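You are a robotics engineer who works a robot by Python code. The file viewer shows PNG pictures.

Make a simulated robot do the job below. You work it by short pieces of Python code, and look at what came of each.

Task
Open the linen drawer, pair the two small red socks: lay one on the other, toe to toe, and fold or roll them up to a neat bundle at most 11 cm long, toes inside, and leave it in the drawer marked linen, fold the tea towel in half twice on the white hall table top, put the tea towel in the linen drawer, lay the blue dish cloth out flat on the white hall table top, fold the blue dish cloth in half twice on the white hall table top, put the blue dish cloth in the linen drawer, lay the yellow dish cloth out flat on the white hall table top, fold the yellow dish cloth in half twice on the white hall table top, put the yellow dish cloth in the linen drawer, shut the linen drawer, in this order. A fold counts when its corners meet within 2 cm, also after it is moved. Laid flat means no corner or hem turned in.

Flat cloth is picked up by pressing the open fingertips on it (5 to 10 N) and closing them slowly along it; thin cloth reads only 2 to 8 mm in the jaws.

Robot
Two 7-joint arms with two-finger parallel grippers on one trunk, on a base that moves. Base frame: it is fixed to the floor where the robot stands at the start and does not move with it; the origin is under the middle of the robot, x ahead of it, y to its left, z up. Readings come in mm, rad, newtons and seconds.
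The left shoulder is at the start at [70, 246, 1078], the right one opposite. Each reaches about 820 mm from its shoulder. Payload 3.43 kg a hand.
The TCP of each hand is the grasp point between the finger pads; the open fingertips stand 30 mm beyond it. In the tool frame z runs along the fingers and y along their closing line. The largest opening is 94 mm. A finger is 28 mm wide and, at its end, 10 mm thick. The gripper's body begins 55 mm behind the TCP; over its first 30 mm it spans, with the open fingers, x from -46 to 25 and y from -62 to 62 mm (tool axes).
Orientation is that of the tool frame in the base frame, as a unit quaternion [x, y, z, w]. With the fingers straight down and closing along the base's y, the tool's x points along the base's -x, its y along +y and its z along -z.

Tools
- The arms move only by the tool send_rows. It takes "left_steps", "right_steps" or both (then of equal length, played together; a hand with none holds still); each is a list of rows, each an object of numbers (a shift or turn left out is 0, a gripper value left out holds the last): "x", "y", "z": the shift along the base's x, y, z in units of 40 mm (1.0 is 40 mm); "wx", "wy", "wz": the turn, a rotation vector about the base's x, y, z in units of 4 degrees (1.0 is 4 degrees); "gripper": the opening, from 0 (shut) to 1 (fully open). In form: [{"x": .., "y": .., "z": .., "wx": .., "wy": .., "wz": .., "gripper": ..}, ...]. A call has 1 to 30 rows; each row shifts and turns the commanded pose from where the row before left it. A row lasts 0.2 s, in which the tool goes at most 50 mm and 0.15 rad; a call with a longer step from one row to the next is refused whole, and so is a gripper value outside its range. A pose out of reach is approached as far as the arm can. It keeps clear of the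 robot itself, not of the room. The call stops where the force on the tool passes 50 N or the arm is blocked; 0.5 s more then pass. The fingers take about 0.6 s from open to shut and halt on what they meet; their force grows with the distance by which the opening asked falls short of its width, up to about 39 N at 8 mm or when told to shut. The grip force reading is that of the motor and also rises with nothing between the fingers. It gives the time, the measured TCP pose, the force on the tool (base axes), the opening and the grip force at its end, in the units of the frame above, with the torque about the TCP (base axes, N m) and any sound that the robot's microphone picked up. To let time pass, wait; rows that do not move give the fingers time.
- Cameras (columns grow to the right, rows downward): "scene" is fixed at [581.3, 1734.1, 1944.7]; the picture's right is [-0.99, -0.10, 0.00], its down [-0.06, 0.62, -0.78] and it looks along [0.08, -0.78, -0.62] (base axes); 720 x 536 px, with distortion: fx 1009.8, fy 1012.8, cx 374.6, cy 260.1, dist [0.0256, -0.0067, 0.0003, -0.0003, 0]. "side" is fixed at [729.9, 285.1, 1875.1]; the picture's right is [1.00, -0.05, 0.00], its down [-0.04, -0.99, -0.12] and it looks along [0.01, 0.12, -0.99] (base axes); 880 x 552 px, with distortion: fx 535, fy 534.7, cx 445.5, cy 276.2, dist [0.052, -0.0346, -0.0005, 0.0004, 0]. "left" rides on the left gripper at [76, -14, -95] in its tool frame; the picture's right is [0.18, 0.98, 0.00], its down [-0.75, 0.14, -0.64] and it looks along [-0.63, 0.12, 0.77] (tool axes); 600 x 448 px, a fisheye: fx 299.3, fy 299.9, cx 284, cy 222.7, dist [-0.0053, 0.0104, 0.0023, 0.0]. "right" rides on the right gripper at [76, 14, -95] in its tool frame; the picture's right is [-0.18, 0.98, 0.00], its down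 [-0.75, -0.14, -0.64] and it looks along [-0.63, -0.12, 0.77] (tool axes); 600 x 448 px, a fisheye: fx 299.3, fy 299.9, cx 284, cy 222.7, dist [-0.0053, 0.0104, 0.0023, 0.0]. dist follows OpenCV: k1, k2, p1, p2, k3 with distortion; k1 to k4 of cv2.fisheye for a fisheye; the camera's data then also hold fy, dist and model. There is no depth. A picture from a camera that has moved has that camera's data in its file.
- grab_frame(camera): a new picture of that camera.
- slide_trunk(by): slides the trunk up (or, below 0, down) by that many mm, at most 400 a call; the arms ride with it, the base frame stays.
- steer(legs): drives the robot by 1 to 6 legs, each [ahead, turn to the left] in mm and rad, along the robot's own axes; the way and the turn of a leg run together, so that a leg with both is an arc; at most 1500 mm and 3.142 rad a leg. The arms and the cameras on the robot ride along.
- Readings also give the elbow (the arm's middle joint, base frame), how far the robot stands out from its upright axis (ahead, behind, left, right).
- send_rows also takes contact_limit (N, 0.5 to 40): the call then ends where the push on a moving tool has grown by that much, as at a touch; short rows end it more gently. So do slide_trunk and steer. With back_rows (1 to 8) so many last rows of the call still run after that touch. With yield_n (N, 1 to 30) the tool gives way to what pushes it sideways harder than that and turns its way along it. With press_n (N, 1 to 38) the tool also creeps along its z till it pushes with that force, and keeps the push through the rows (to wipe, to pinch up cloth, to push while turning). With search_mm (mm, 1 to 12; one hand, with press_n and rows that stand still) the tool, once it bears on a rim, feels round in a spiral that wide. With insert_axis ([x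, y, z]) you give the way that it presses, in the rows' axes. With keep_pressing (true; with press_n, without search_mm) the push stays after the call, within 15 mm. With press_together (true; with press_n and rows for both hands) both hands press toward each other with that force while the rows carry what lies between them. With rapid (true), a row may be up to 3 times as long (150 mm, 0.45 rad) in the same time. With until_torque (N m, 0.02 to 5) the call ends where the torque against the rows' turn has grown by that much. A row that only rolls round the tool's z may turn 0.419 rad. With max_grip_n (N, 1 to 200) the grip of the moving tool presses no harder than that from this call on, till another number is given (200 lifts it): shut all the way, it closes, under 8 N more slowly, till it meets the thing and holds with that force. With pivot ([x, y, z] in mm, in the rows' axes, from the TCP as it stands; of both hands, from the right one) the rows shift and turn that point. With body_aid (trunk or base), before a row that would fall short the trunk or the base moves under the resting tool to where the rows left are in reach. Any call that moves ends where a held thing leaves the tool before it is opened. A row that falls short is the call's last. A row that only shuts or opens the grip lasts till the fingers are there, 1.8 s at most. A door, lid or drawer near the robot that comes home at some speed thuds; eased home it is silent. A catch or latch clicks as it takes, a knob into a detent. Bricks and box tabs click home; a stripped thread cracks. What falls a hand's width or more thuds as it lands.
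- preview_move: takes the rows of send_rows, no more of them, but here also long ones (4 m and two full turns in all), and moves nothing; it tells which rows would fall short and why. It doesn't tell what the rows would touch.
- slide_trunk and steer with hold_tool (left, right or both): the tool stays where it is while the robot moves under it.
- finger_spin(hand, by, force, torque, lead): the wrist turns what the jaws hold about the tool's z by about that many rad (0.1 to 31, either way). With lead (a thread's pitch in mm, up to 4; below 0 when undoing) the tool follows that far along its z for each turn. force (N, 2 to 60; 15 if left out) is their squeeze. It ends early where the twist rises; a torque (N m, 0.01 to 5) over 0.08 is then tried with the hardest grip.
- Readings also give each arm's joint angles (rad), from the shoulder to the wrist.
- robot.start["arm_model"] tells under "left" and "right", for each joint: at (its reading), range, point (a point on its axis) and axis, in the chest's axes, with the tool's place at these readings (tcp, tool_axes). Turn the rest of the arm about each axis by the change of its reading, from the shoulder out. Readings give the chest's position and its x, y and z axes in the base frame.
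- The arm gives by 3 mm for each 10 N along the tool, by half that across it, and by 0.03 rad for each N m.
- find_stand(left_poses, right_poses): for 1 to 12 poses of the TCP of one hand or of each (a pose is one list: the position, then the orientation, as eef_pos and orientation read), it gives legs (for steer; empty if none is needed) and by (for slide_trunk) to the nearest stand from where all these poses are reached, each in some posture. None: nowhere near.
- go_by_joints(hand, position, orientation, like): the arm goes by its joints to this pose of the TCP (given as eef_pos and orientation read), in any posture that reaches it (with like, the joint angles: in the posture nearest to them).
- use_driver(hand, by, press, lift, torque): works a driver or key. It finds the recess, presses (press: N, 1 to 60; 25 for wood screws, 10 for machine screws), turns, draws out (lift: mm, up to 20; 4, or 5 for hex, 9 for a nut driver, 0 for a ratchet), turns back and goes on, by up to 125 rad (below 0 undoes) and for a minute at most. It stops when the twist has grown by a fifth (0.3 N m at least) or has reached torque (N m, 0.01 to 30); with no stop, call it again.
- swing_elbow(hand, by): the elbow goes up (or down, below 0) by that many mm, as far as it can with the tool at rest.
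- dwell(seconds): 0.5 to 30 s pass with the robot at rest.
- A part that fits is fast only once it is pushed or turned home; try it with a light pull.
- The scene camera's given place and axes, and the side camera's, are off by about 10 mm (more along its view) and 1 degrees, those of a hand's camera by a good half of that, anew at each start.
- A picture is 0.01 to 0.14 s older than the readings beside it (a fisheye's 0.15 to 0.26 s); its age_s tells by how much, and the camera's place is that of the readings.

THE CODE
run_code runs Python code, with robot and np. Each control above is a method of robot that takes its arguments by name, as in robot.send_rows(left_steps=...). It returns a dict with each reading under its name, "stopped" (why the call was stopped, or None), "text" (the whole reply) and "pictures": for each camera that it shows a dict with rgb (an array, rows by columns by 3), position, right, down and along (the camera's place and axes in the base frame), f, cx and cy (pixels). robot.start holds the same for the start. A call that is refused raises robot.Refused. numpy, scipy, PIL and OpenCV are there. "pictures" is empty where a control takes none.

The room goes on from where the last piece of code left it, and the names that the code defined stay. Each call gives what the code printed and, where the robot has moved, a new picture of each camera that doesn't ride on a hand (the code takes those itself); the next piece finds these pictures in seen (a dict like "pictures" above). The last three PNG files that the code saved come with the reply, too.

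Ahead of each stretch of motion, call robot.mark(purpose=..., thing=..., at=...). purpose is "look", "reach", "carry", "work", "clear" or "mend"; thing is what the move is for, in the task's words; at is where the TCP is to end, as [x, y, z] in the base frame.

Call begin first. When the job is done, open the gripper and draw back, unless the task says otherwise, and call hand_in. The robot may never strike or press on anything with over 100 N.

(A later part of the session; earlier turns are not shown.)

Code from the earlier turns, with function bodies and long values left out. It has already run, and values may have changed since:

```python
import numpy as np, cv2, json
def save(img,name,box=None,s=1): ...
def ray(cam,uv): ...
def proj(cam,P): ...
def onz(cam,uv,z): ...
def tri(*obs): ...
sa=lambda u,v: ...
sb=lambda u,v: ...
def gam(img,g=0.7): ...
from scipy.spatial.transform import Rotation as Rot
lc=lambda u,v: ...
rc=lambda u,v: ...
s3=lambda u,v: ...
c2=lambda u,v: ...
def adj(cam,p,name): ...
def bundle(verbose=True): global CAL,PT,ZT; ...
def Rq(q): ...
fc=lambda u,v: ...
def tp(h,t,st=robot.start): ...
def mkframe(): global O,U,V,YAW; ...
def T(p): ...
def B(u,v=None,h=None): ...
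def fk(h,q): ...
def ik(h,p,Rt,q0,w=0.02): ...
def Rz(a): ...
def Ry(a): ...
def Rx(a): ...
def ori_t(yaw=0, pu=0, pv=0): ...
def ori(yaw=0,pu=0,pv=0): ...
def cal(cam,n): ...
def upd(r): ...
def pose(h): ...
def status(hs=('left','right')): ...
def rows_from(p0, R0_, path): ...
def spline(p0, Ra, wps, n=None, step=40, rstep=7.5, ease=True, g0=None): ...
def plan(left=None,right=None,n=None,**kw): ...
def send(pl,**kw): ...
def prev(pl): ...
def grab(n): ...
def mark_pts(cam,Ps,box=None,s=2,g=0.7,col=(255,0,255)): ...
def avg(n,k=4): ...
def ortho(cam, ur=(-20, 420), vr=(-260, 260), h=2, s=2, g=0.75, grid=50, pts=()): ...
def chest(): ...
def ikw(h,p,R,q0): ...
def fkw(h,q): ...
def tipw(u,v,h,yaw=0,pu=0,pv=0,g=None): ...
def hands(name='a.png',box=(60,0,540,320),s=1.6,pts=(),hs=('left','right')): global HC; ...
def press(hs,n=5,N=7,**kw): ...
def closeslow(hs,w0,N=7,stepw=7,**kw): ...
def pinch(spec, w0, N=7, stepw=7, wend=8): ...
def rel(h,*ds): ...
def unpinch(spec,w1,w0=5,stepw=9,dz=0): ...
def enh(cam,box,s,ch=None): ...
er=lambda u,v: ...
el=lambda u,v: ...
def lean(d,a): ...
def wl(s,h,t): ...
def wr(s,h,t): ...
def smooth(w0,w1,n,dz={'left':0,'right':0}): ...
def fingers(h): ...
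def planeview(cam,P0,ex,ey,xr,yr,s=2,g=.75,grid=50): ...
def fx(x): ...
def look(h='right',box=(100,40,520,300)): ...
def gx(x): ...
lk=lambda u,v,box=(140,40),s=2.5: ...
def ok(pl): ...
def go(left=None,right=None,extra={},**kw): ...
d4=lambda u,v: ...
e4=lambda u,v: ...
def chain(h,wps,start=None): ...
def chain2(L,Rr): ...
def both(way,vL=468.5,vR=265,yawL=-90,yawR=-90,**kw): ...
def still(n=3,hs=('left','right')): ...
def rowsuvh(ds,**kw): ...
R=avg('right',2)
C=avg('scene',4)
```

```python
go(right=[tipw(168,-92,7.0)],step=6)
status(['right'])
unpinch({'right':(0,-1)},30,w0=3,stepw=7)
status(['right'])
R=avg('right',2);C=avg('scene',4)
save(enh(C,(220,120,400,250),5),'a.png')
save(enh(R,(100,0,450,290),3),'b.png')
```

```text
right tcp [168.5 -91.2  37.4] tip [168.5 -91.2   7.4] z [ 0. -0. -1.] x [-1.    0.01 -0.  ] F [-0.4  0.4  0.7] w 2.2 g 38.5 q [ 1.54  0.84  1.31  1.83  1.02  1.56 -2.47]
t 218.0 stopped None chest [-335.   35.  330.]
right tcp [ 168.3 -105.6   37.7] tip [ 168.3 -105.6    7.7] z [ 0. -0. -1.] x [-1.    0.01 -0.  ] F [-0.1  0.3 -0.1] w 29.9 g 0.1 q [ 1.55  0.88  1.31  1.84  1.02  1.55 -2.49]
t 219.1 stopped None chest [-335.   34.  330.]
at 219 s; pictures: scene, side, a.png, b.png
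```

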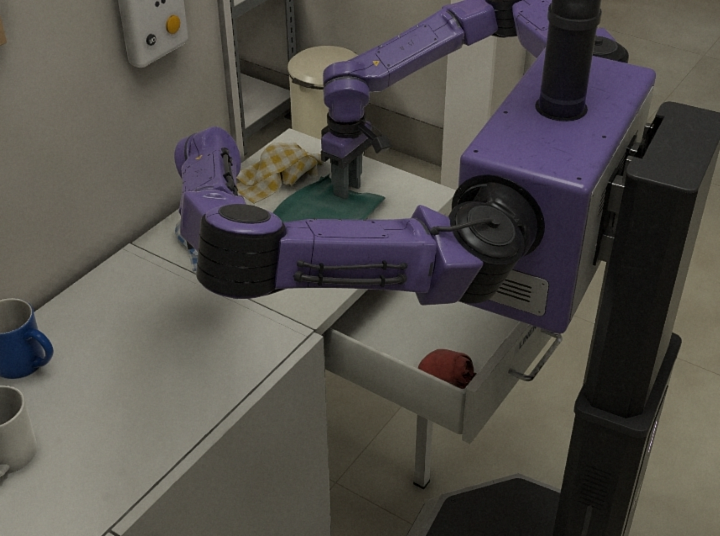

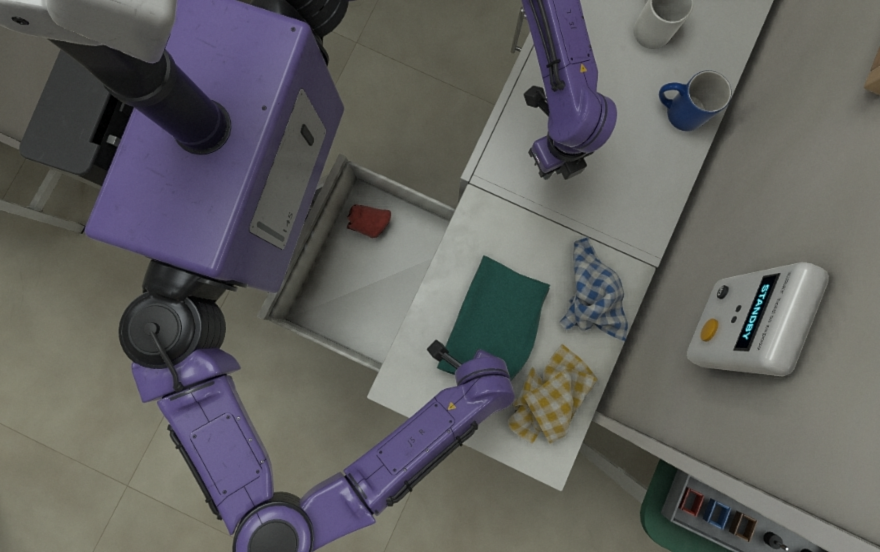

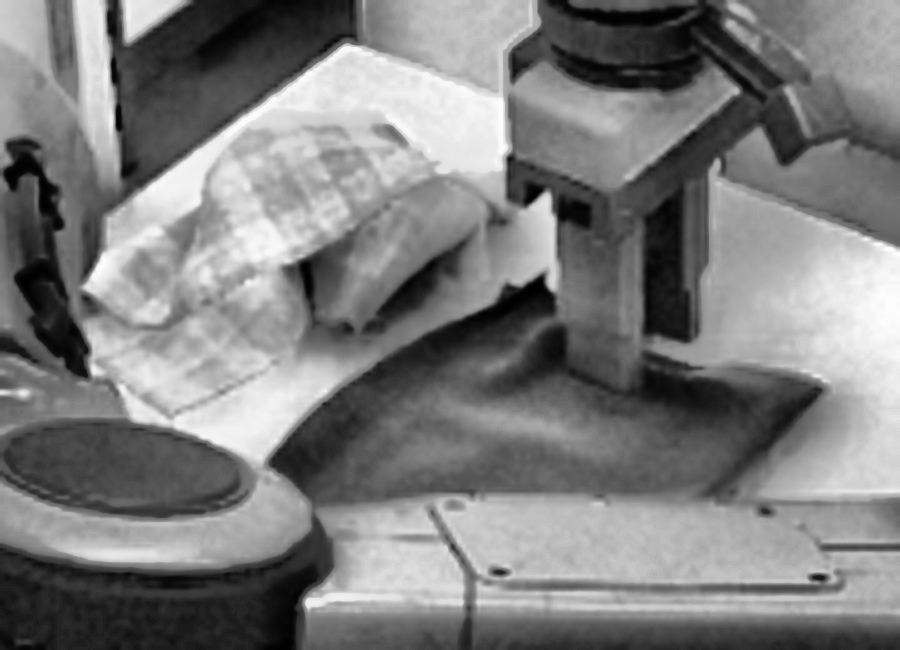

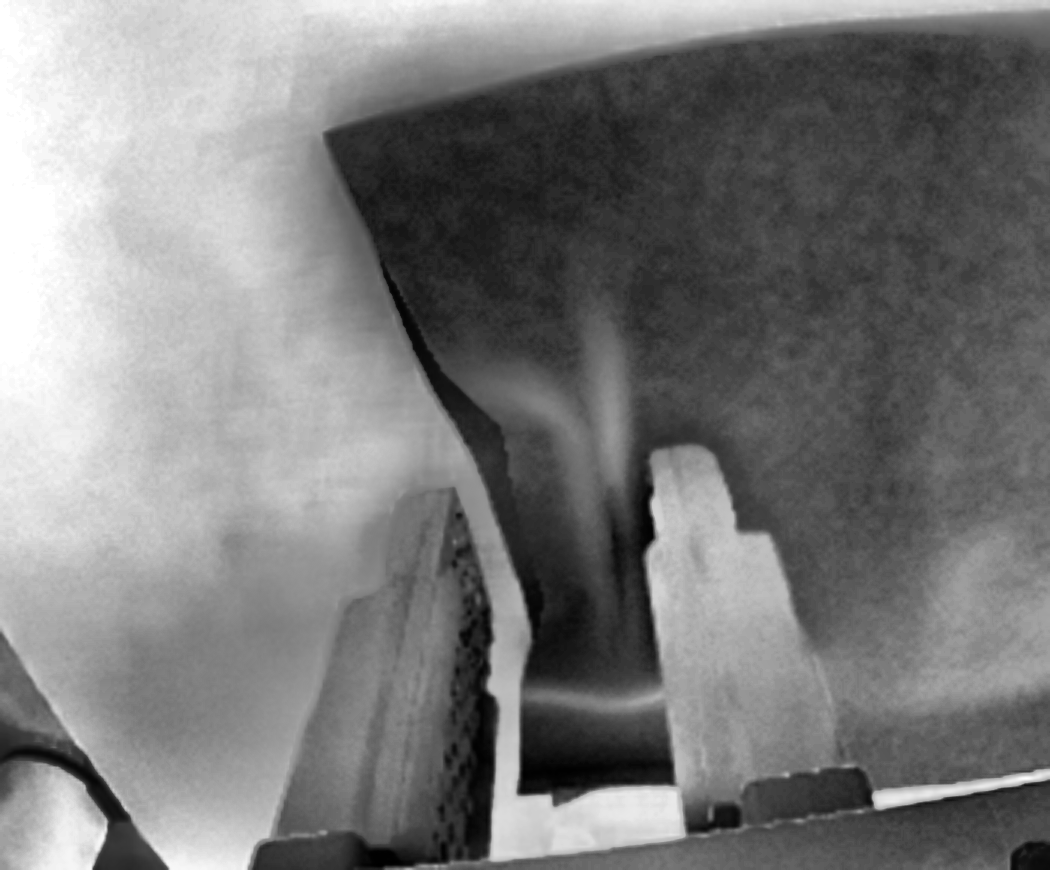

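```python
am=robot.start['arm_model']
for h in ('left','right'):
    js=am[h]['joints'] if 'joints' in am[h] else am[h]
    try: print(h,[np.round(j['range'],2).tolist() for j in js])
    except Exception as e: print(am[h])
for name,yl,yr,a in [('bb',0,-180,8),('bb',0,-180,4),('same',0,0,15),('same',0,0,18)]:
    L=[tipw(100,200,90,-20),tipw(60,60,70,yl,pu=a),tipw(108,-8,6,yl,pu=a)]
    Rr=[tipw(190,-80,70,yr/2),tipw(215,-30,60,yr,pu=-a),tipw(212,-8,6,yr,pu=-a)]
    print(name,a,chain2(L,Rr))
```

```text
{'at': [2.83546, -0.29252, -0.85783, 1.54479, 1.06116, -1.96158, -0.15987], 'range': [[-1.15192, 2.96706], [-0.40143, 2.56563], [-2.56563, 2.56563], [0.03491, 2.51327], [-2.86234, 2.86234], [-2.86234, 2.86234], [-3.00197, 3.00197]], 'point': [[69.8, 177.0, 0.1], [69.8, 246.2, 0.1], [94.8, 221.2, 79.4], [173.7, 184.2, 264.8], [256.3, 251.8, 295.6], [414.8, 414.7, 303.4], [414.7, 414.7, 248.4]], 'axis': [[0.0, -1.0, 0.0], [-0.9536, 0.0, 0.3012], [-0.2884, 0.2884, -0.913], [-0.6644, 0.6263, 0.4077], [-0.6967, -0.7165, -0.0347], [0.1366, -0.8551, 0.5001], [0.001, 0.0001, 1.0]], 'slides': [False, False, False, False, False, False, False], 'tcp': [414.6, 414.7, 113.4], 'tool_axes': [[-1.0, 0.0021, 0.001], [0.0021, 1.0, -0.0001], [-0.001, -0.0001, -1.0]]}
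{'at': [2.17293, 0.01152, 1.46503, 0.9718, 1.28491, 2.30802, -2.98504], 'range': [[-1.15192, 2.96706], [-0.40143, 2.56563], [-2.56563, 2.56563], [0.03491, 2.51327], [-2.86234, 2.86234], [-2.86234, 2.86234], [-3.00197, 3.00197]], 'point': [[69.8, -177.1, 0.1], [69.8, -246.3, 0.1], [141.4, -247.3, 49.3], [310.4, -220.2, 161.7], [385.3, -149.9, 204.0], [503.9, 35.4, 261.5], [503.8, 35.4, 206.5]], 'axis': [[0.0, -1.0, 0.0], [0.5666, 0.0, -0.824], [0.8239, -0.0115, 0.5666], [-0.5624, 0.1056, 0.8201], [0.5217, 0.8148, 0.2529], [-0.1346, 0.8553, -0.5003], [-0.0013, -0.0003, -1.0]], 'slides': [False, False, False, False, False, False, False], 'tcp': [503.7, 35.4, 71.5], 'tool_axes': [[-1.0, 0.0013, 0.0013], [0.0013, 1.0, -0.0003], [-0.0013, -0.0003, -1.0]]}
bb 8 every row is in reach
bb 4 every row is in reach
same 15 every row is in reach
same 18 every row is in reach
at 219 s; pictures: scene, side
```

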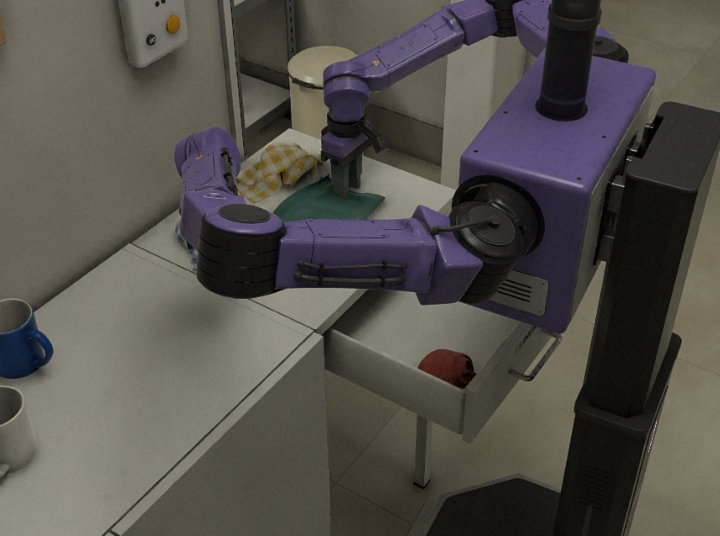

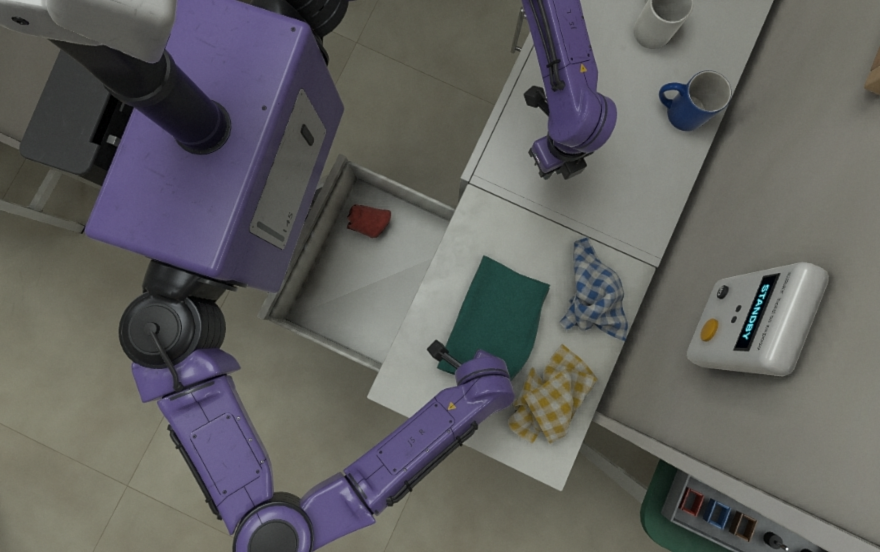

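```python
def pair(c,ang,sp,h,a=8,tilt=0,yawL=0,yawR=-180):
    # two hands on a line through c; ang=0: left hand near (-u), right hand far; ang=-90: left hand at +v
    # tilt>0: fingers point to the side that is +v at ang 0 (+u at ang -90)
    t=np.radians(ang);d=np.array([np.cos(t),np.sin(t)]);n=np.array([-d[1],d[0]])
    out=[]
    for s,y in ((-1,yawL),(1,yawR)):
        p=np.array(c)+s*d*sp/2
        R0=ori(y+ang,*(-s*d*a))
        ax=d[0]*U+d[1]*V
        R=Rot.from_rotvec(np.radians(tilt)*ax).as_matrix()@R0
        out.append((B(p[0],p[1],h)-30*R[:,2],R))
    return out
def tz(R): return np.round([R[:,2]@U,R[:,2]@V,R[2,2]],2)
l,r=pair((160,-8),0,104,6,8,20);print(tz(l[1]),tz(r[1]))
l,r=pair((160,-8),-90,104,6,8,20);print(tz(l[1]),tz(r[1]))
L0=[tipw(100,200,90,-20),tipw(60,60,70,0,pu=8)];R0=[tipw(190,-80,70,-90),tipw(215,-30,60,-180,pu=-8)]
for sp,a in [(104,0),(80,0),(60,0),(80,8)]:
    l,r=pair((160,-8),0,sp,6,a);print(sp,a,chain2(L0+[l],R0+[r]))
def seq(ws):
    P=[pair(*w) for w in ws];return [p[0] for p in P],[p[1] for p in P]
for nm,ws in [('rot',[((160,-8),0,104,6),((160,-8),0,104,120),((170,-8),-45,104,125),((180,-8),-90,104,115),((120,-8),-90,104,50,8,25),((50,-8),-90,104,10,8,45)]),
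   ('right',[((160,-8),0,104,6),((160,20),0,104,120),((150,-40),0,104,50,8,15),((150,-100),0,104,10,8,30)]),
   ('left',[((160,-8),0,104,6),((160,-20),0,104,120),((150,40),0,104,50,8,-15),((150,100),0,104,10,8,-30)])]:
    l,r=seq(ws);print(nm,chain2(L0+l,R0+r))
```

```text
[ 0.14  0.34 -0.93] [-0.14  0.34 -0.93]
[ 0.34 -0.14 -0.93] [ 0.34  0.14 -0.93]
Traceback (most recent call last):
  File "code89", line 18, in <module>
    l,r=pair((160,-8),0,sp,6,a);print(sp,a,chain2(L0+[l],R0+[r]))
        ~~~~^^^^^^^^^^^^^^^^^^^
  File "code89", line 8, in pair
    R0=ori(y+ang,*(-s*d*a))
  File "code8", line 24, in ori
    def ori(yaw=0,pu=0,pv=0): return Rz(np.degrees(YAW))@ori_t(yaw,pu,pv)
                                                         ~~~~~^^^^^^^^^^^
  File "code8", line 23, in ori_t
    w=np.radians([pv,-pu,0]); return Rot.from_rotvec(w).as_matrix()@Rz(yaw)@R0
                                     ~~~~~~~~~~~~~~~~~~~~~~~~~~~~~~~~~~~~~~^~~
ValueError: setting an array element with a sequence. The requested array has an inhomogeneous shape after 3 dimensions. The detected shape was (2, 2, 3) + inhomogeneous part.
at 219 s; pictures: none, as the robot has not moved
```

```python
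R0=np.diag([-1.,1.,-1.])
print(np.round(pose('right')[1]-ori(0),3))
import types
used=set()
for k,f in list(globals().items()):
    if isinstance(f,types.FunctionType) and f.__code__.co_filename.startswith('code'):
        def names(c):
            s=set(c.co_names)
            for x in c.co_consts:
                if isinstance(x,types.CodeType): s|=names(x)
            return s
        used|={n for n in names(f.__code__) if n in globals() and not isinstance(globals()[n],(types.FunctionType,types.ModuleType))}
print(sorted(used))
La=[tipw(100,200,90,-20),tipw(60,60,70,0,pu=8)];Ra_=[tipw(190,-80,70,-90),tipw(215,-30,60,-180,pu=-8)]
for sp,a in [(104,0),(80,0),(60,0),(80,8)]:
    l,r=pair((160,-8),0,sp,6,a);print(sp,a,chain2(La+[l],Ra_+[r]))
def seq(ws):
    P=[pair(*w) for w in ws];return [p[0] for p in P],[p[1] for p in P]
for nm,ws in [('rot',[((160,-8),0,104,6),((160,-8),0,104,120),((170,-8),-45,104,125),((180,-8),-90,104,115),((120,-8),-90,104,50,8,25),((50,-8),-90,104,10,8,45)]),
   ('right',[((160,-8),0,104,6),((160,20),0,104,120),((150,-40),0,104,50,8,15),((150,-100),0,104,10,8,30)]),
   ('left',[((160,-8),0,104,6),((160,-20),0,104,120),((150,40),0,104,50,8,-15),((150,100),0,104,10,8,-30)])]:
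    l,r=seq(ws);print(nm,chain2(La+l,Ra_+r))
```

```text
[[ 0.    0.01  0.  ]
 [ 0.01 -0.   -0.  ]
 [-0.   -0.    0.  ]]
['AM', 'CAL', 'CN', 'HC', 'KNOWN', 'O', 'OBS', 'PL', 'PR', 'PT', 'PchipInterpolator', 'R0', 'Rot', 'ST', 'T0', 'U', 'V', 'X0', 'YAW', 'ZT', 'ZT_KNOWN', 'aL', 'aR', 'ax', 'ax2', 'r_', 'robot', 'x']
104 0 every row is in reach
80 0 left hand would fall short: row 3 (row 3: the arm would meet the other arm; short by 14.0 mm and 0.017 rad; another posture of the arm reaches the last pose; with body_aid the robot looks for a place from which the rows are in reach)
60 0 left hand would fall short: row 3 (row 3: the arm would meet the other arm; short by 22.0 mm and 0.017 rad; another posture of the arm reaches the last pose; with body_aid the robot looks for a place from which the rows are in reach)
right hand would fall short: row 3 (row 3: the arm would meet the other arm; short by 9.0 mm and 0.017 rad; another posture of the arm reaches the last pose; with body_aid the robot looks for a place from which the rows are in reach)
80 8 every row is in reach
rot right hand would fall short: row 8 (row 8: joint 4 at its end (1 is at the shoulder); short by 41.0 mm and 0.157 rad; the last pose is in reach with the trunk moved by 50.0 mm; with body_aid the robot looks for a place from which the rows are in reach)
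right left hand would fall short: row 6 (row 6: joint 2 at its end (1 is at the shoulder); short by 50.0 mm and 0.157 rad; no clear posture reaches the last pose from here; it does with the tool turned by [-0.454, -0.087, -0.227] rad about the base axes; with body_aid the robot looks for a place from which the rows are in reach)
left right hand would fall short: row 6 (row 6: joint 2 at its end (1 is at the shoulder); short by 10.0 mm and 0.035 rad; the last pose is in reach with the trunk moved by -100.0 mm; with body_aid the robot looks for a place from which the rows are in reach)
at 219 s; pictures: scene, side
```

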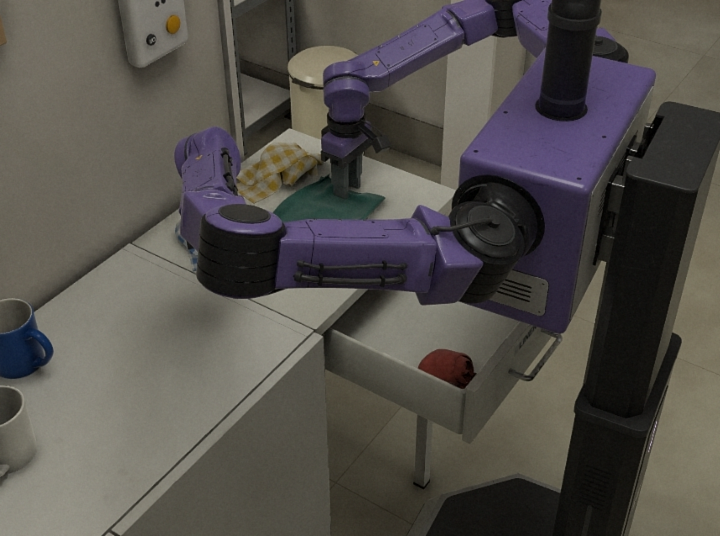

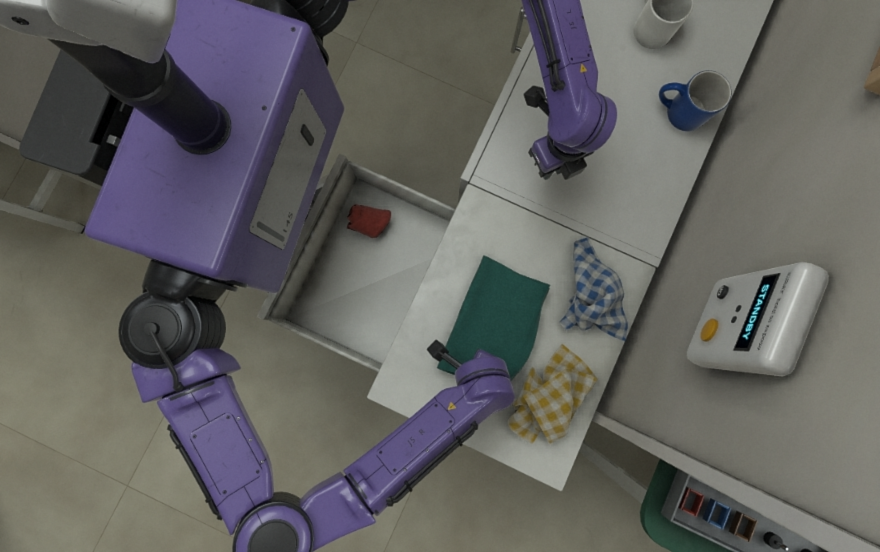

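```python
robot.mark(purpose='reach',thing='tea towel',at=list(map(float,B(212,-10,36))))
go(left=[tipw(112,200,88,-25,g=30),tipw(100,70,75,0,pu=3,g=44)],
   right=[tipw(168,-106,30,-4,g=30),tipw(180,-92,62,-50,g=44),tipw(212,-50,75,-180,pu=-3,g=44)],rstep=8.3)
status(['left','right'])
hands('a.png',box=(0,0,600,340),s=1.5)
save(np.hstack([ortho(HC[h],(50,290),(-170,150),h=6,s=2.6) for h in ('left','right')]),'b.png')
```

```text
left tcp [ 97.7  69.9 104.8] tip [99.4 70.  74.8] z [ 0.05  0.   -1.  ] x [-1.   -0.   -0.05] F [ 0.4 -0.6 -0.9] w 43.9 g 0.1 q [ 2.    0.19  1.06  1.77 -0.9  -1.29  1.65]
right tcp [213.7 -49.9 105.1] tip [212.2 -49.9  75.1] z [-0.05  0.   -1.  ] x [ 1.   -0.   -0.05] F [-0.4 -0.2  0. ] w 43.9 g 0.0 q [1.4  0.65 1.71 1.57 0.82 1.99 0.38]
t 224.7 stopped None chest [-335.   34.  328.]
at 225 s; pictures: scene, side, a.png, b.png
```

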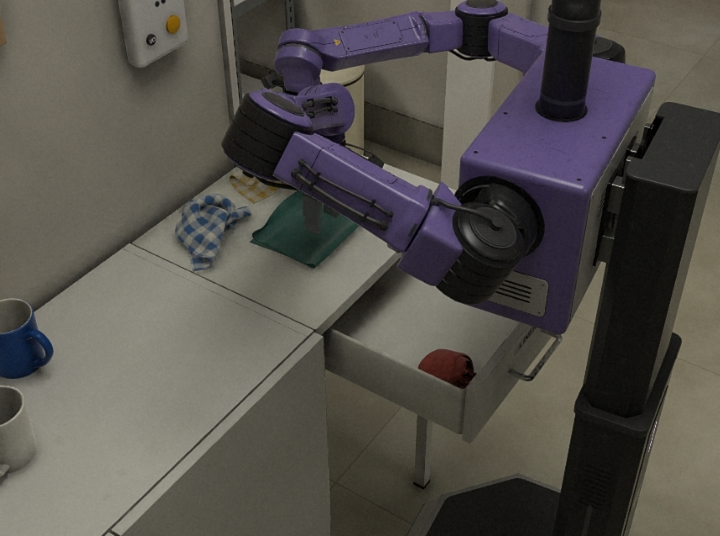

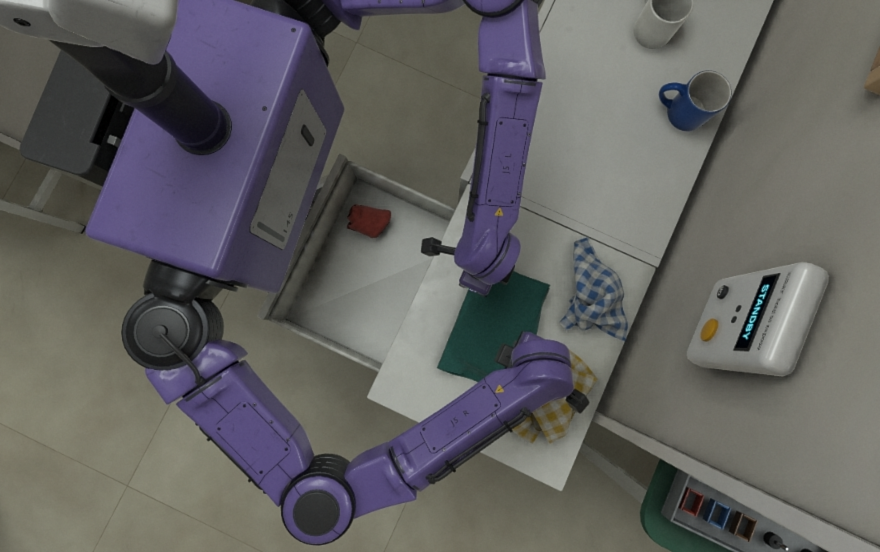

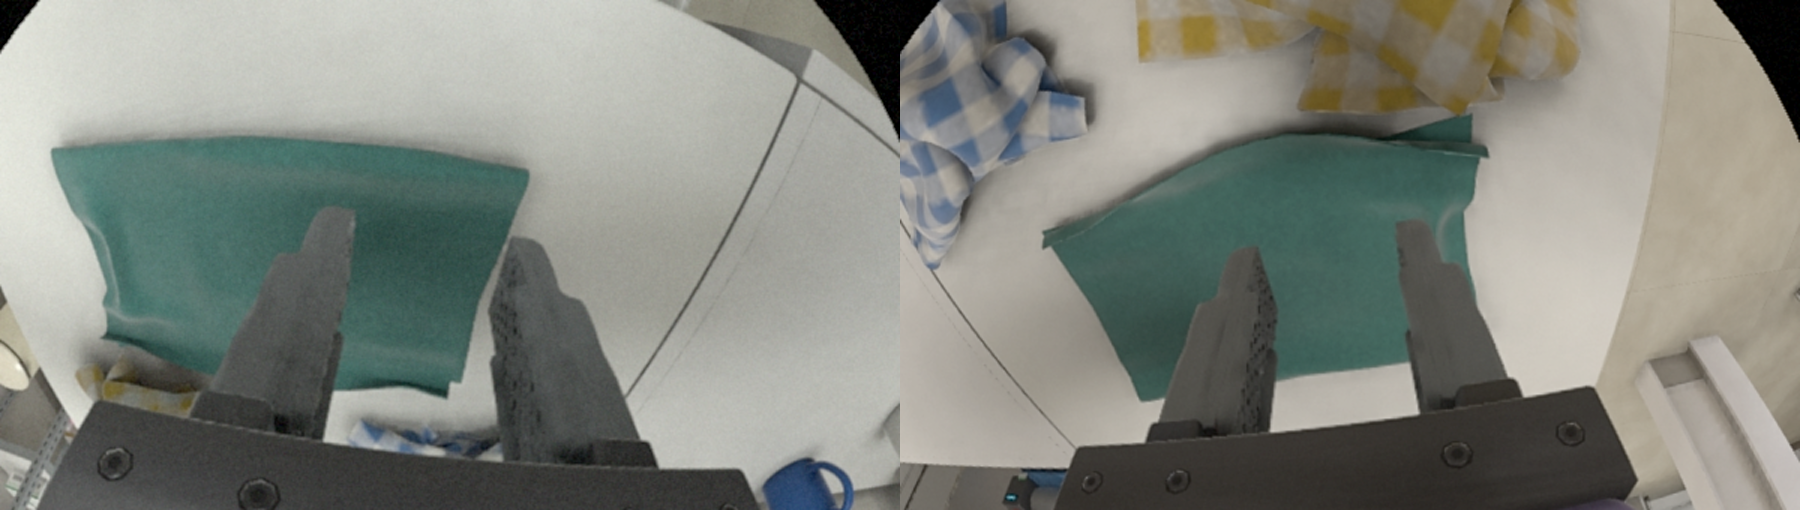

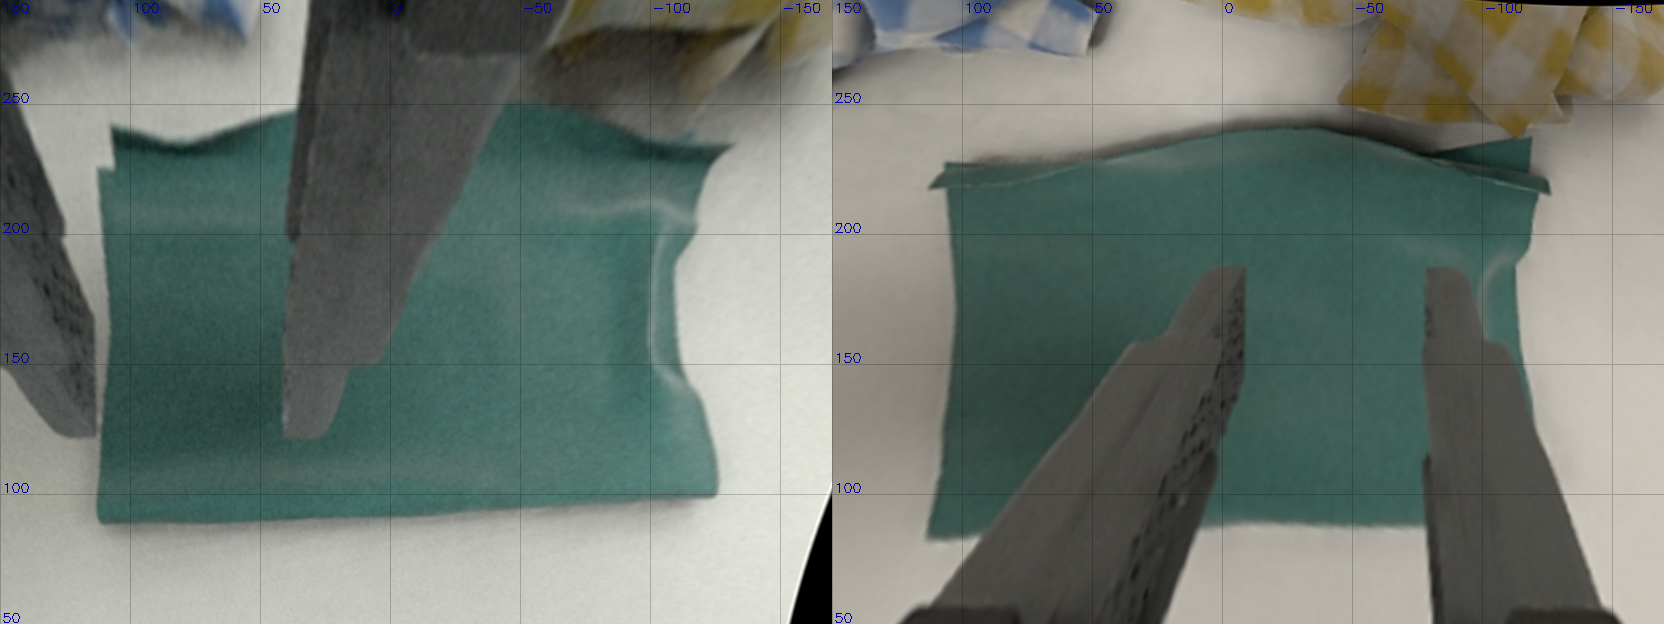

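```python
HC={h:avg(h,3) for h in ('left','right')}
HC={h:cal(HC[h],h) for h in HC}
def crop(cam,c,r=28,s=8):
    x,y=int(c[0]),int(c[1]);im=cv2.resize(gam(cam['rgb'],.7)[y-r:y+r,x-r:x+r],None,fx=s,fy=s,interpolation=cv2.INTER_CUBIC)
    for k in range(-r,r):
        if (x+k)%10==0: cv2.line(im,(int((k+r+.5)*s),0),(int((k+r+.5)*s),8),(255,0,0),1);cv2.putText(im,str(x+k),(int((k+r+.5)*s)-12,20),0,.4,(255,0,0),1)
        if (y+k)%10==0: cv2.line(im,(0,int((k+r+.5)*s)),(8,int((k+r+.5)*s)),(255,0,0),1);cv2.putText(im,str(y+k),(10,int((k+r+.5)*s)+4),0,.4,(255,0,0),1)
    return im
save(np.vstack([np.hstack([crop(HC['left'],(298,258)),crop(HC['left'],(75,218))]),np.hstack([crop(HC['right'],(105,158)),crop(HC['right'],(378,95))])]),'a.png')
for nm,a,b in [('topL',(298,264.7),(95.3,164.7)),('lowL',(308,254.7),(96,154)),('topR',(67.5,224.7),(392.7,104.7)),('foldL',(352.5,114),(161,267))]:
    p,res=tri((HC['left'],a),(HC['right'],b));print(nm,T(p).round(1),res)
print('lowR',T(onz(HC['right'],(381.3,76),ZT+4)).round(1),'foldR',T(onz(HC['left'],(35,100),ZT+6)).round(1))
```

```text
topL [223.3 102.3  18.7] [1.9 1.9]
lowL [225.9 111.8   2.4] [3. 3.]
topR [ 220.9 -121.3   17.1] [2. 2.]
foldL [ 87.3 109.8   9.9] [0.9 0.9]
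lowR [ 236.3 -120.     4. ] foldR [  99.8 -124.     6. ]
at 225 s; pictures: a.png
```

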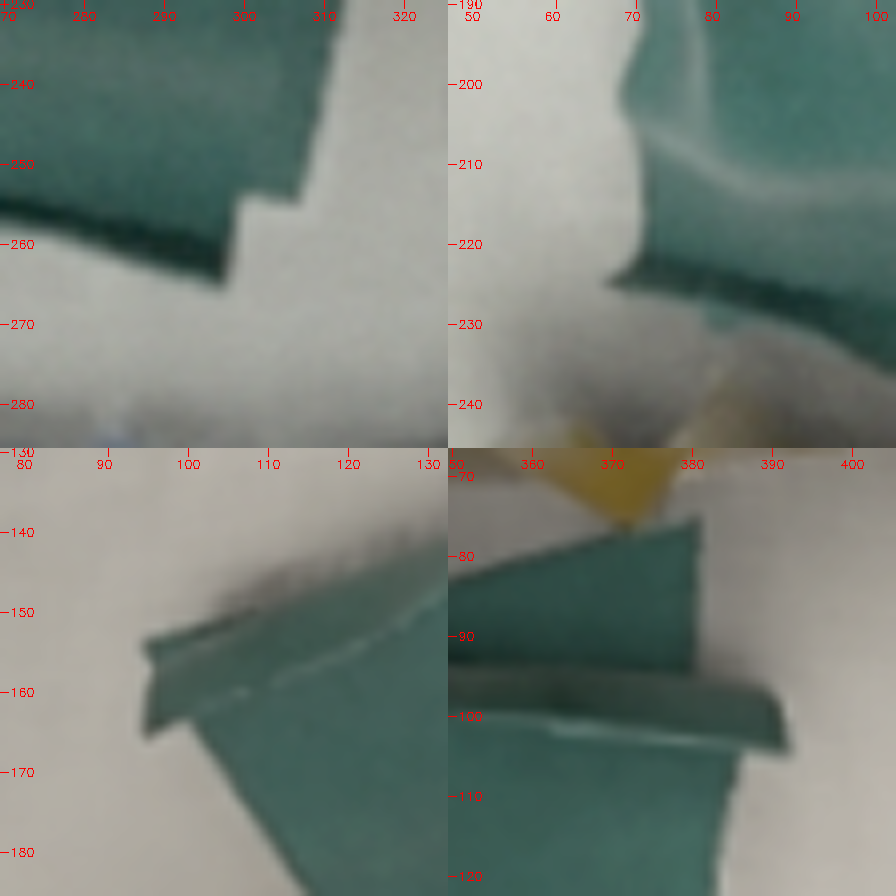

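```python
robot.mark(purpose='mend',thing='tea towel',at=list(map(float,B(226,-108,36))))
go(right=[tipw(198,-96,40,-180,g=8),tipw(200,-108,17,-180,g=8)])
go(right=[tipw(210,-108,10.5,-180),tipw(224,-108,7.6,-180)],step=6)
status(['right'])
HC['right']=cal(grab('right'),'right');i1=mark_pts(HC['right'],[],(130,40,470,300),2.5)
press(['right'],n=7,N=8)
status(['right'])
go(right=[tipw(226,-108,14,-180),tipw(215,-100,45,-180)],step=15)
HC['right']=cal(avg('right',2),'right');i2=mark_pts(HC['right'],[],(130,40,470,300),2.5)
save(np.hstack([i1,i2]),'a.png')
HC['left']=cal(avg('left',2),'left');save(mark_pts(HC['left'],[],(20,80,380,290),3),'b.png')
```

```text
right tcp [ 223.3 -108.    38. ] tip [ 223.4 -107.9    8. ] z [ 0.  0. -1.] x [ 1. -0.  0.] F [-0.7  0.1 -0.1] w 7.9 g 0.0 q [1.26 0.79 1.69 1.6  0.8  1.78 0.38]
t 227.4 stopped None chest [-335.   34.  328.]
right tcp [ 223.5 -107.9   35.1] tip [ 223.7 -107.9    5.1] z [ 0.  0. -1.] x [ 1. -0.  0.] F [-0.8 -1.5  7.3] w 7.9 g 0.5 q [1.26 0.78 1.69 1.6  0.8  1.78 0.38]
t 229.0 stopped None chest [-336.   34.  328.]
at 230 s; pictures: scene, side, a.png, b.png
```

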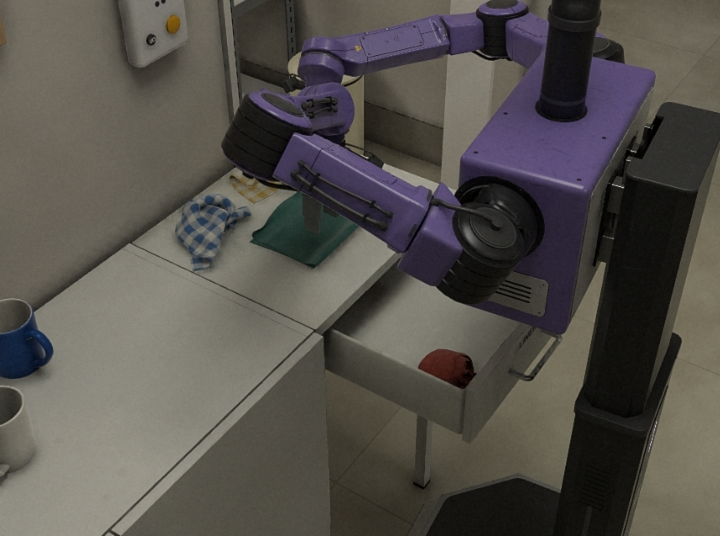

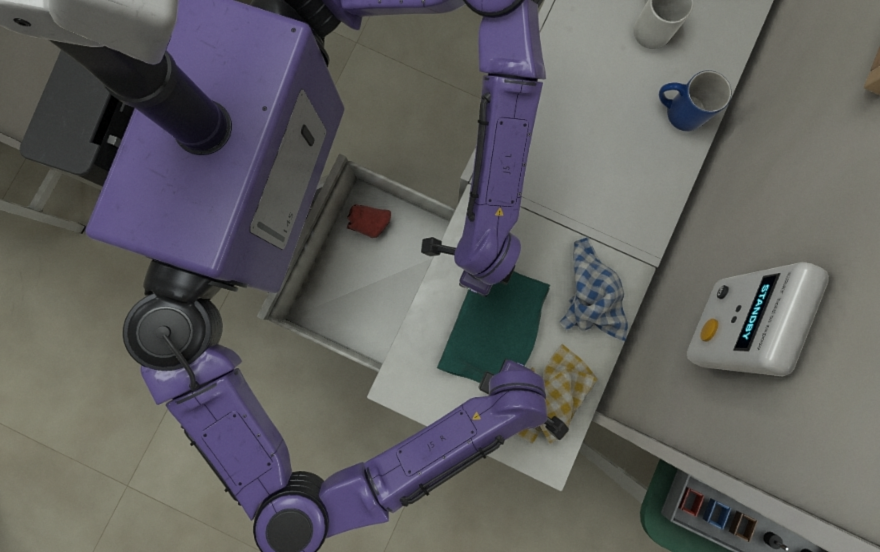

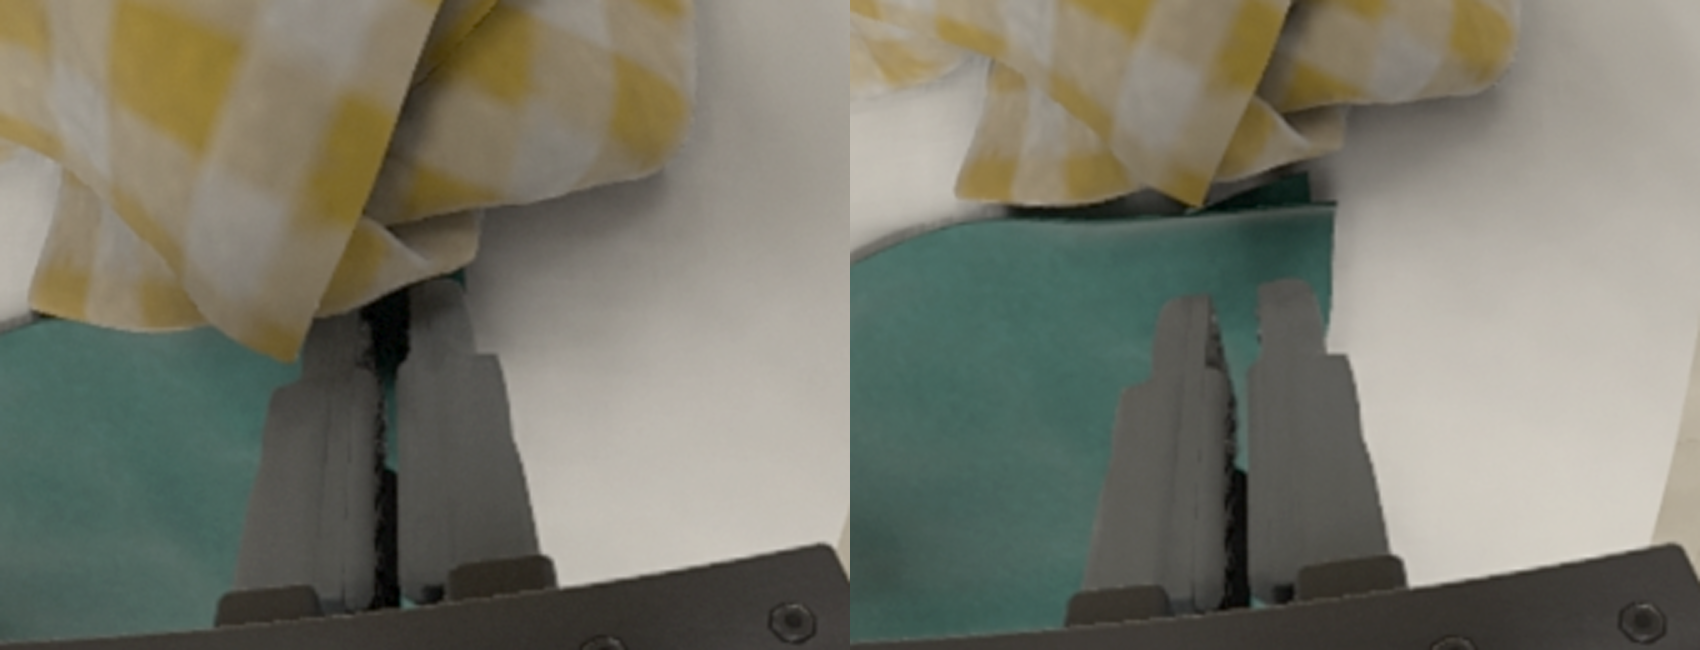

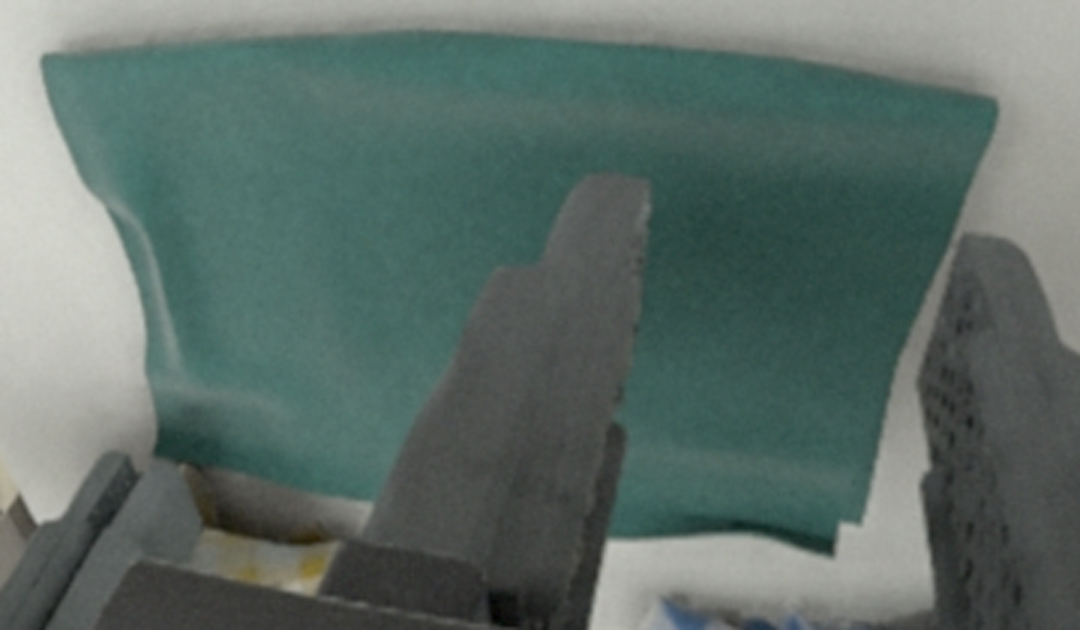

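```python
HC={h:cal(avg(h,4),h) for h in ('left','right')}
save(np.vstack([np.hstack([crop(HC['left'],(298,258)),crop(HC['left'],(75,218))]),np.hstack([crop(HC['right'],proj(HC['right'],B(223,102,18)[None])[0]),crop(HC['right'],(315,120))])]),'a.png')
save(np.hstack([ortho(HC[h],(150,270),(-150,140),h=6,s=3) for h in ('left','right')]),'b.png')
C=avg('scene',8);save(enh(C,(230,170,380,280),7),'c.png')
```

```text
Traceback (most recent call last):
  File "code94", line 2, in <module>
    save(np.vstack([np.hstack([crop(HC['left'],(298,258)),crop(HC['left'],(75,218))]),np.hstack([crop(HC['right'],proj(HC['right'],B(223,102,18)[None])[0]),crop(HC['right'],(315,120))])]),'a.png')
                                                                                                 ~~~~^^^^^^^^^^^^^^^^^^^^^^^^^^^^^^^^^^^^^^^^^^^^^^^^^^^^^^
  File "code92", line 4, in crop
    x,y=int(c[0]),int(c[1]);im=cv2.resize(gam(cam['rgb'],.7)[y-r:y+r,x-r:x+r],None,fx=s,fy=s,interpolation=cv2.INTER_CUBIC)
            ~^^^
IndexError: invalid index to scalar variable.
at 230 s; pictures: none, as the robot has not moved
```

```python
def pj(cam,P): return np.array(proj(cam,np.array(P,float).reshape(-1,3))).reshape(-1,2)[0]
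print(pj(HC['right'],B(223,102,18)))
save(np.vstack([np.hstack([crop(HC['left'],(298,258)),crop(HC['left'],(75,218))]),np.hstack([crop(HC['right'],np.maximum(28,pj(HC['right'],B(223,102,18)))),crop(HC['right'],(315,120))])]),'a.png')
save(np.hstack([ortho(HC[h],(150,270),(-150,140),h=6,s=3) for h in ('left','right')]),'b.png')
C=avg('scene',8);save(enh(C,(230,170,380,280),7),'c.png')
```

```text
[ 38.08 205.41]
at 230 s; pictures: a.png, b.png, c.png
```

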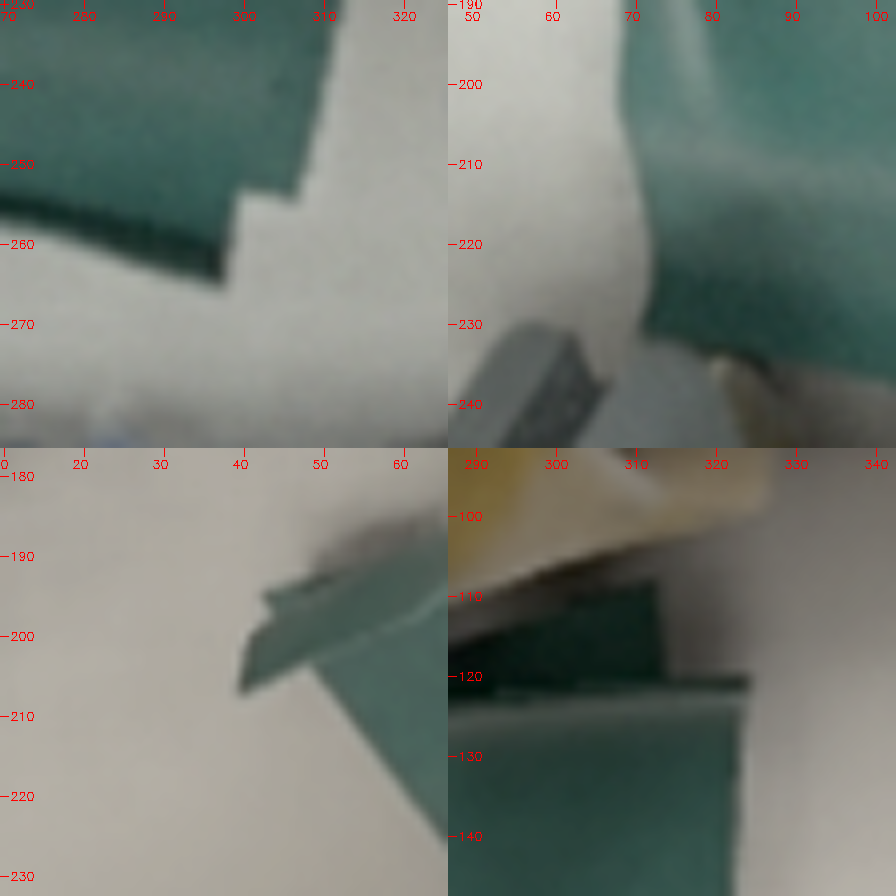

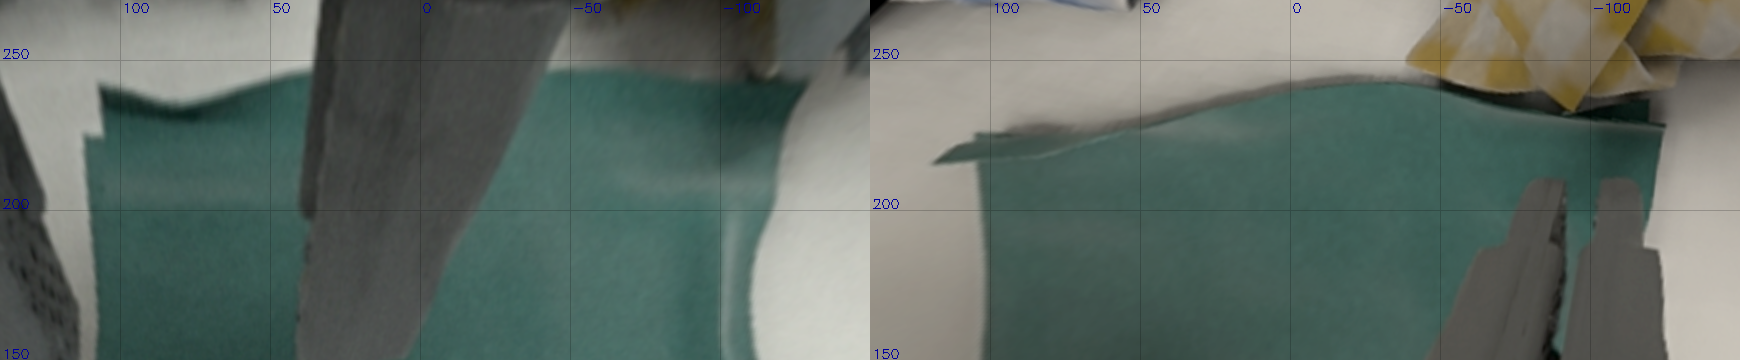

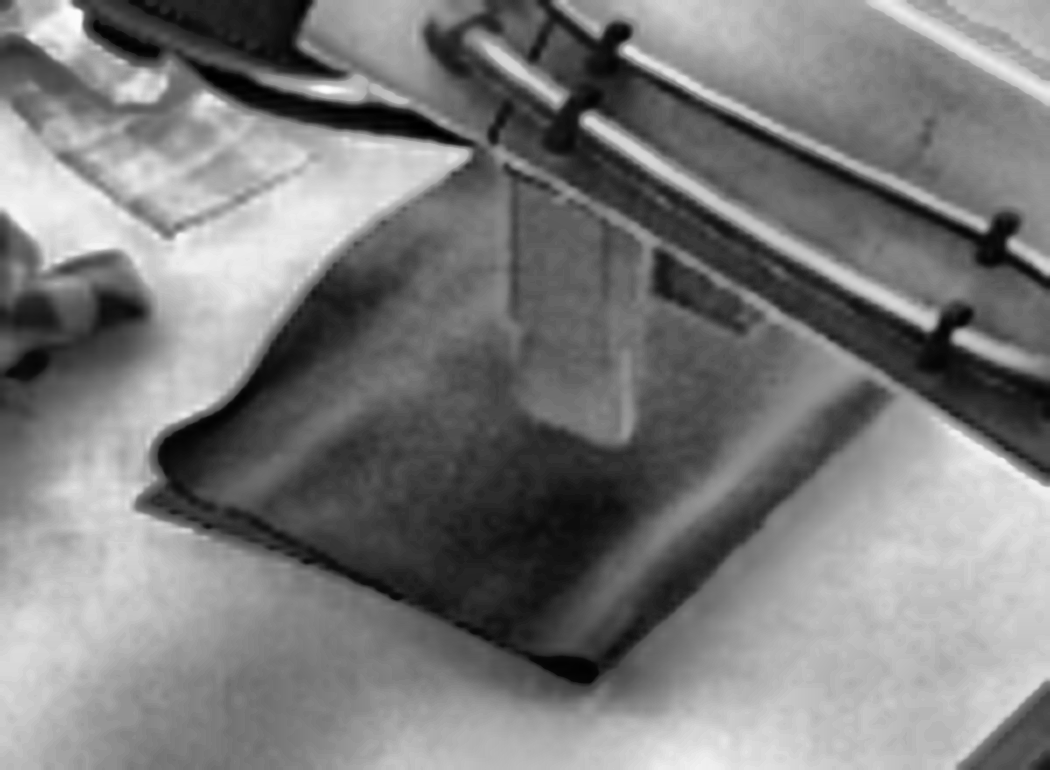

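```python
for nm,a,b in [('topR',(71,231),(324,121)),('topL',(297.5,265.5),(39.5,207.3)),('lowL',(306.7,254.5),(42.3,194.7))]:
    p,res=tri((HC['left'],a),(HC['right'],b));print(nm,T(p).round(1),res)
print('lowR',T(onz(HC['right'],(312.5,108),ZT+4)).round(1))
```

```text
topR [ 232.3 -122.9   13.8] [2.1 2.1]
topL [222.2 101.8  20.2] [2. 2.]
lowL [225.1 111.3   3.5] [2.1 2.1]
lowR [ 236.3 -119.9    4. ]
at 230 s; pictures: none, as the robot has not moved
```

```python
robot.mark(purpose='mend',thing='tea towel',at=list(map(float,B(226,87,36))))
go(left=[tipw(170,84,50,0,g=10),tipw(198,87,17,0,g=10),tipw(210,87,10.5,0)],step=22)
go(left=[tipw(226,87,7.6,0)],step=6)
press(['left'],n=7,N=9);status(['left'])
upd(robot.dwell(seconds=3.5));status(['left'])
go(left=[tipw(227,87,14,0),tipw(190,75,45,0,g=44),tipw(120,50,70,0,g=44)],step=30)
HC={h:cal(avg(h,4),h) for h in ('left','right')}
print(pj(HC['left'],B(230,102,14)),pj(HC['right'],B(230,102,14)))
save(np.hstack([crop(HC[h],np.maximum(28,pj(HC[h],B(230,102,14)))) for h in ('left','right')]),'a.png')
C=avg('scene',8);save(enh(C,(230,170,380,280),7),'c.png')
```

```text
left tcp [225.9  86.7  35.6] tip [226.   86.7   5.6] z [ 0. -0. -1.] x [-1.  0. -0.] F [-0.4  0.1  8. ] w 9.7 g 0.7 q [ 1.66  0.01  1.07  1.06 -0.83 -1.4   1.23]
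t 235.1 stopped None chest [-336.   34.  329.]
left tcp [225.9  86.7  35.6] tip [226.   86.7   5.6] z [ 0. -0. -1.] x [-1.  0. -0.] F [-0.4  0.4  7.8] w 9.7 g 0.7 q [ 1.66  0.01  1.07  1.06 -0.83 -1.4   1.23]
t 238.6 stopped None chest [-336.   34.  329.]
[322.15 267.13] [ 36.33 196.  ]
at 240 s; pictures: scene, side, a.png, c.png
```

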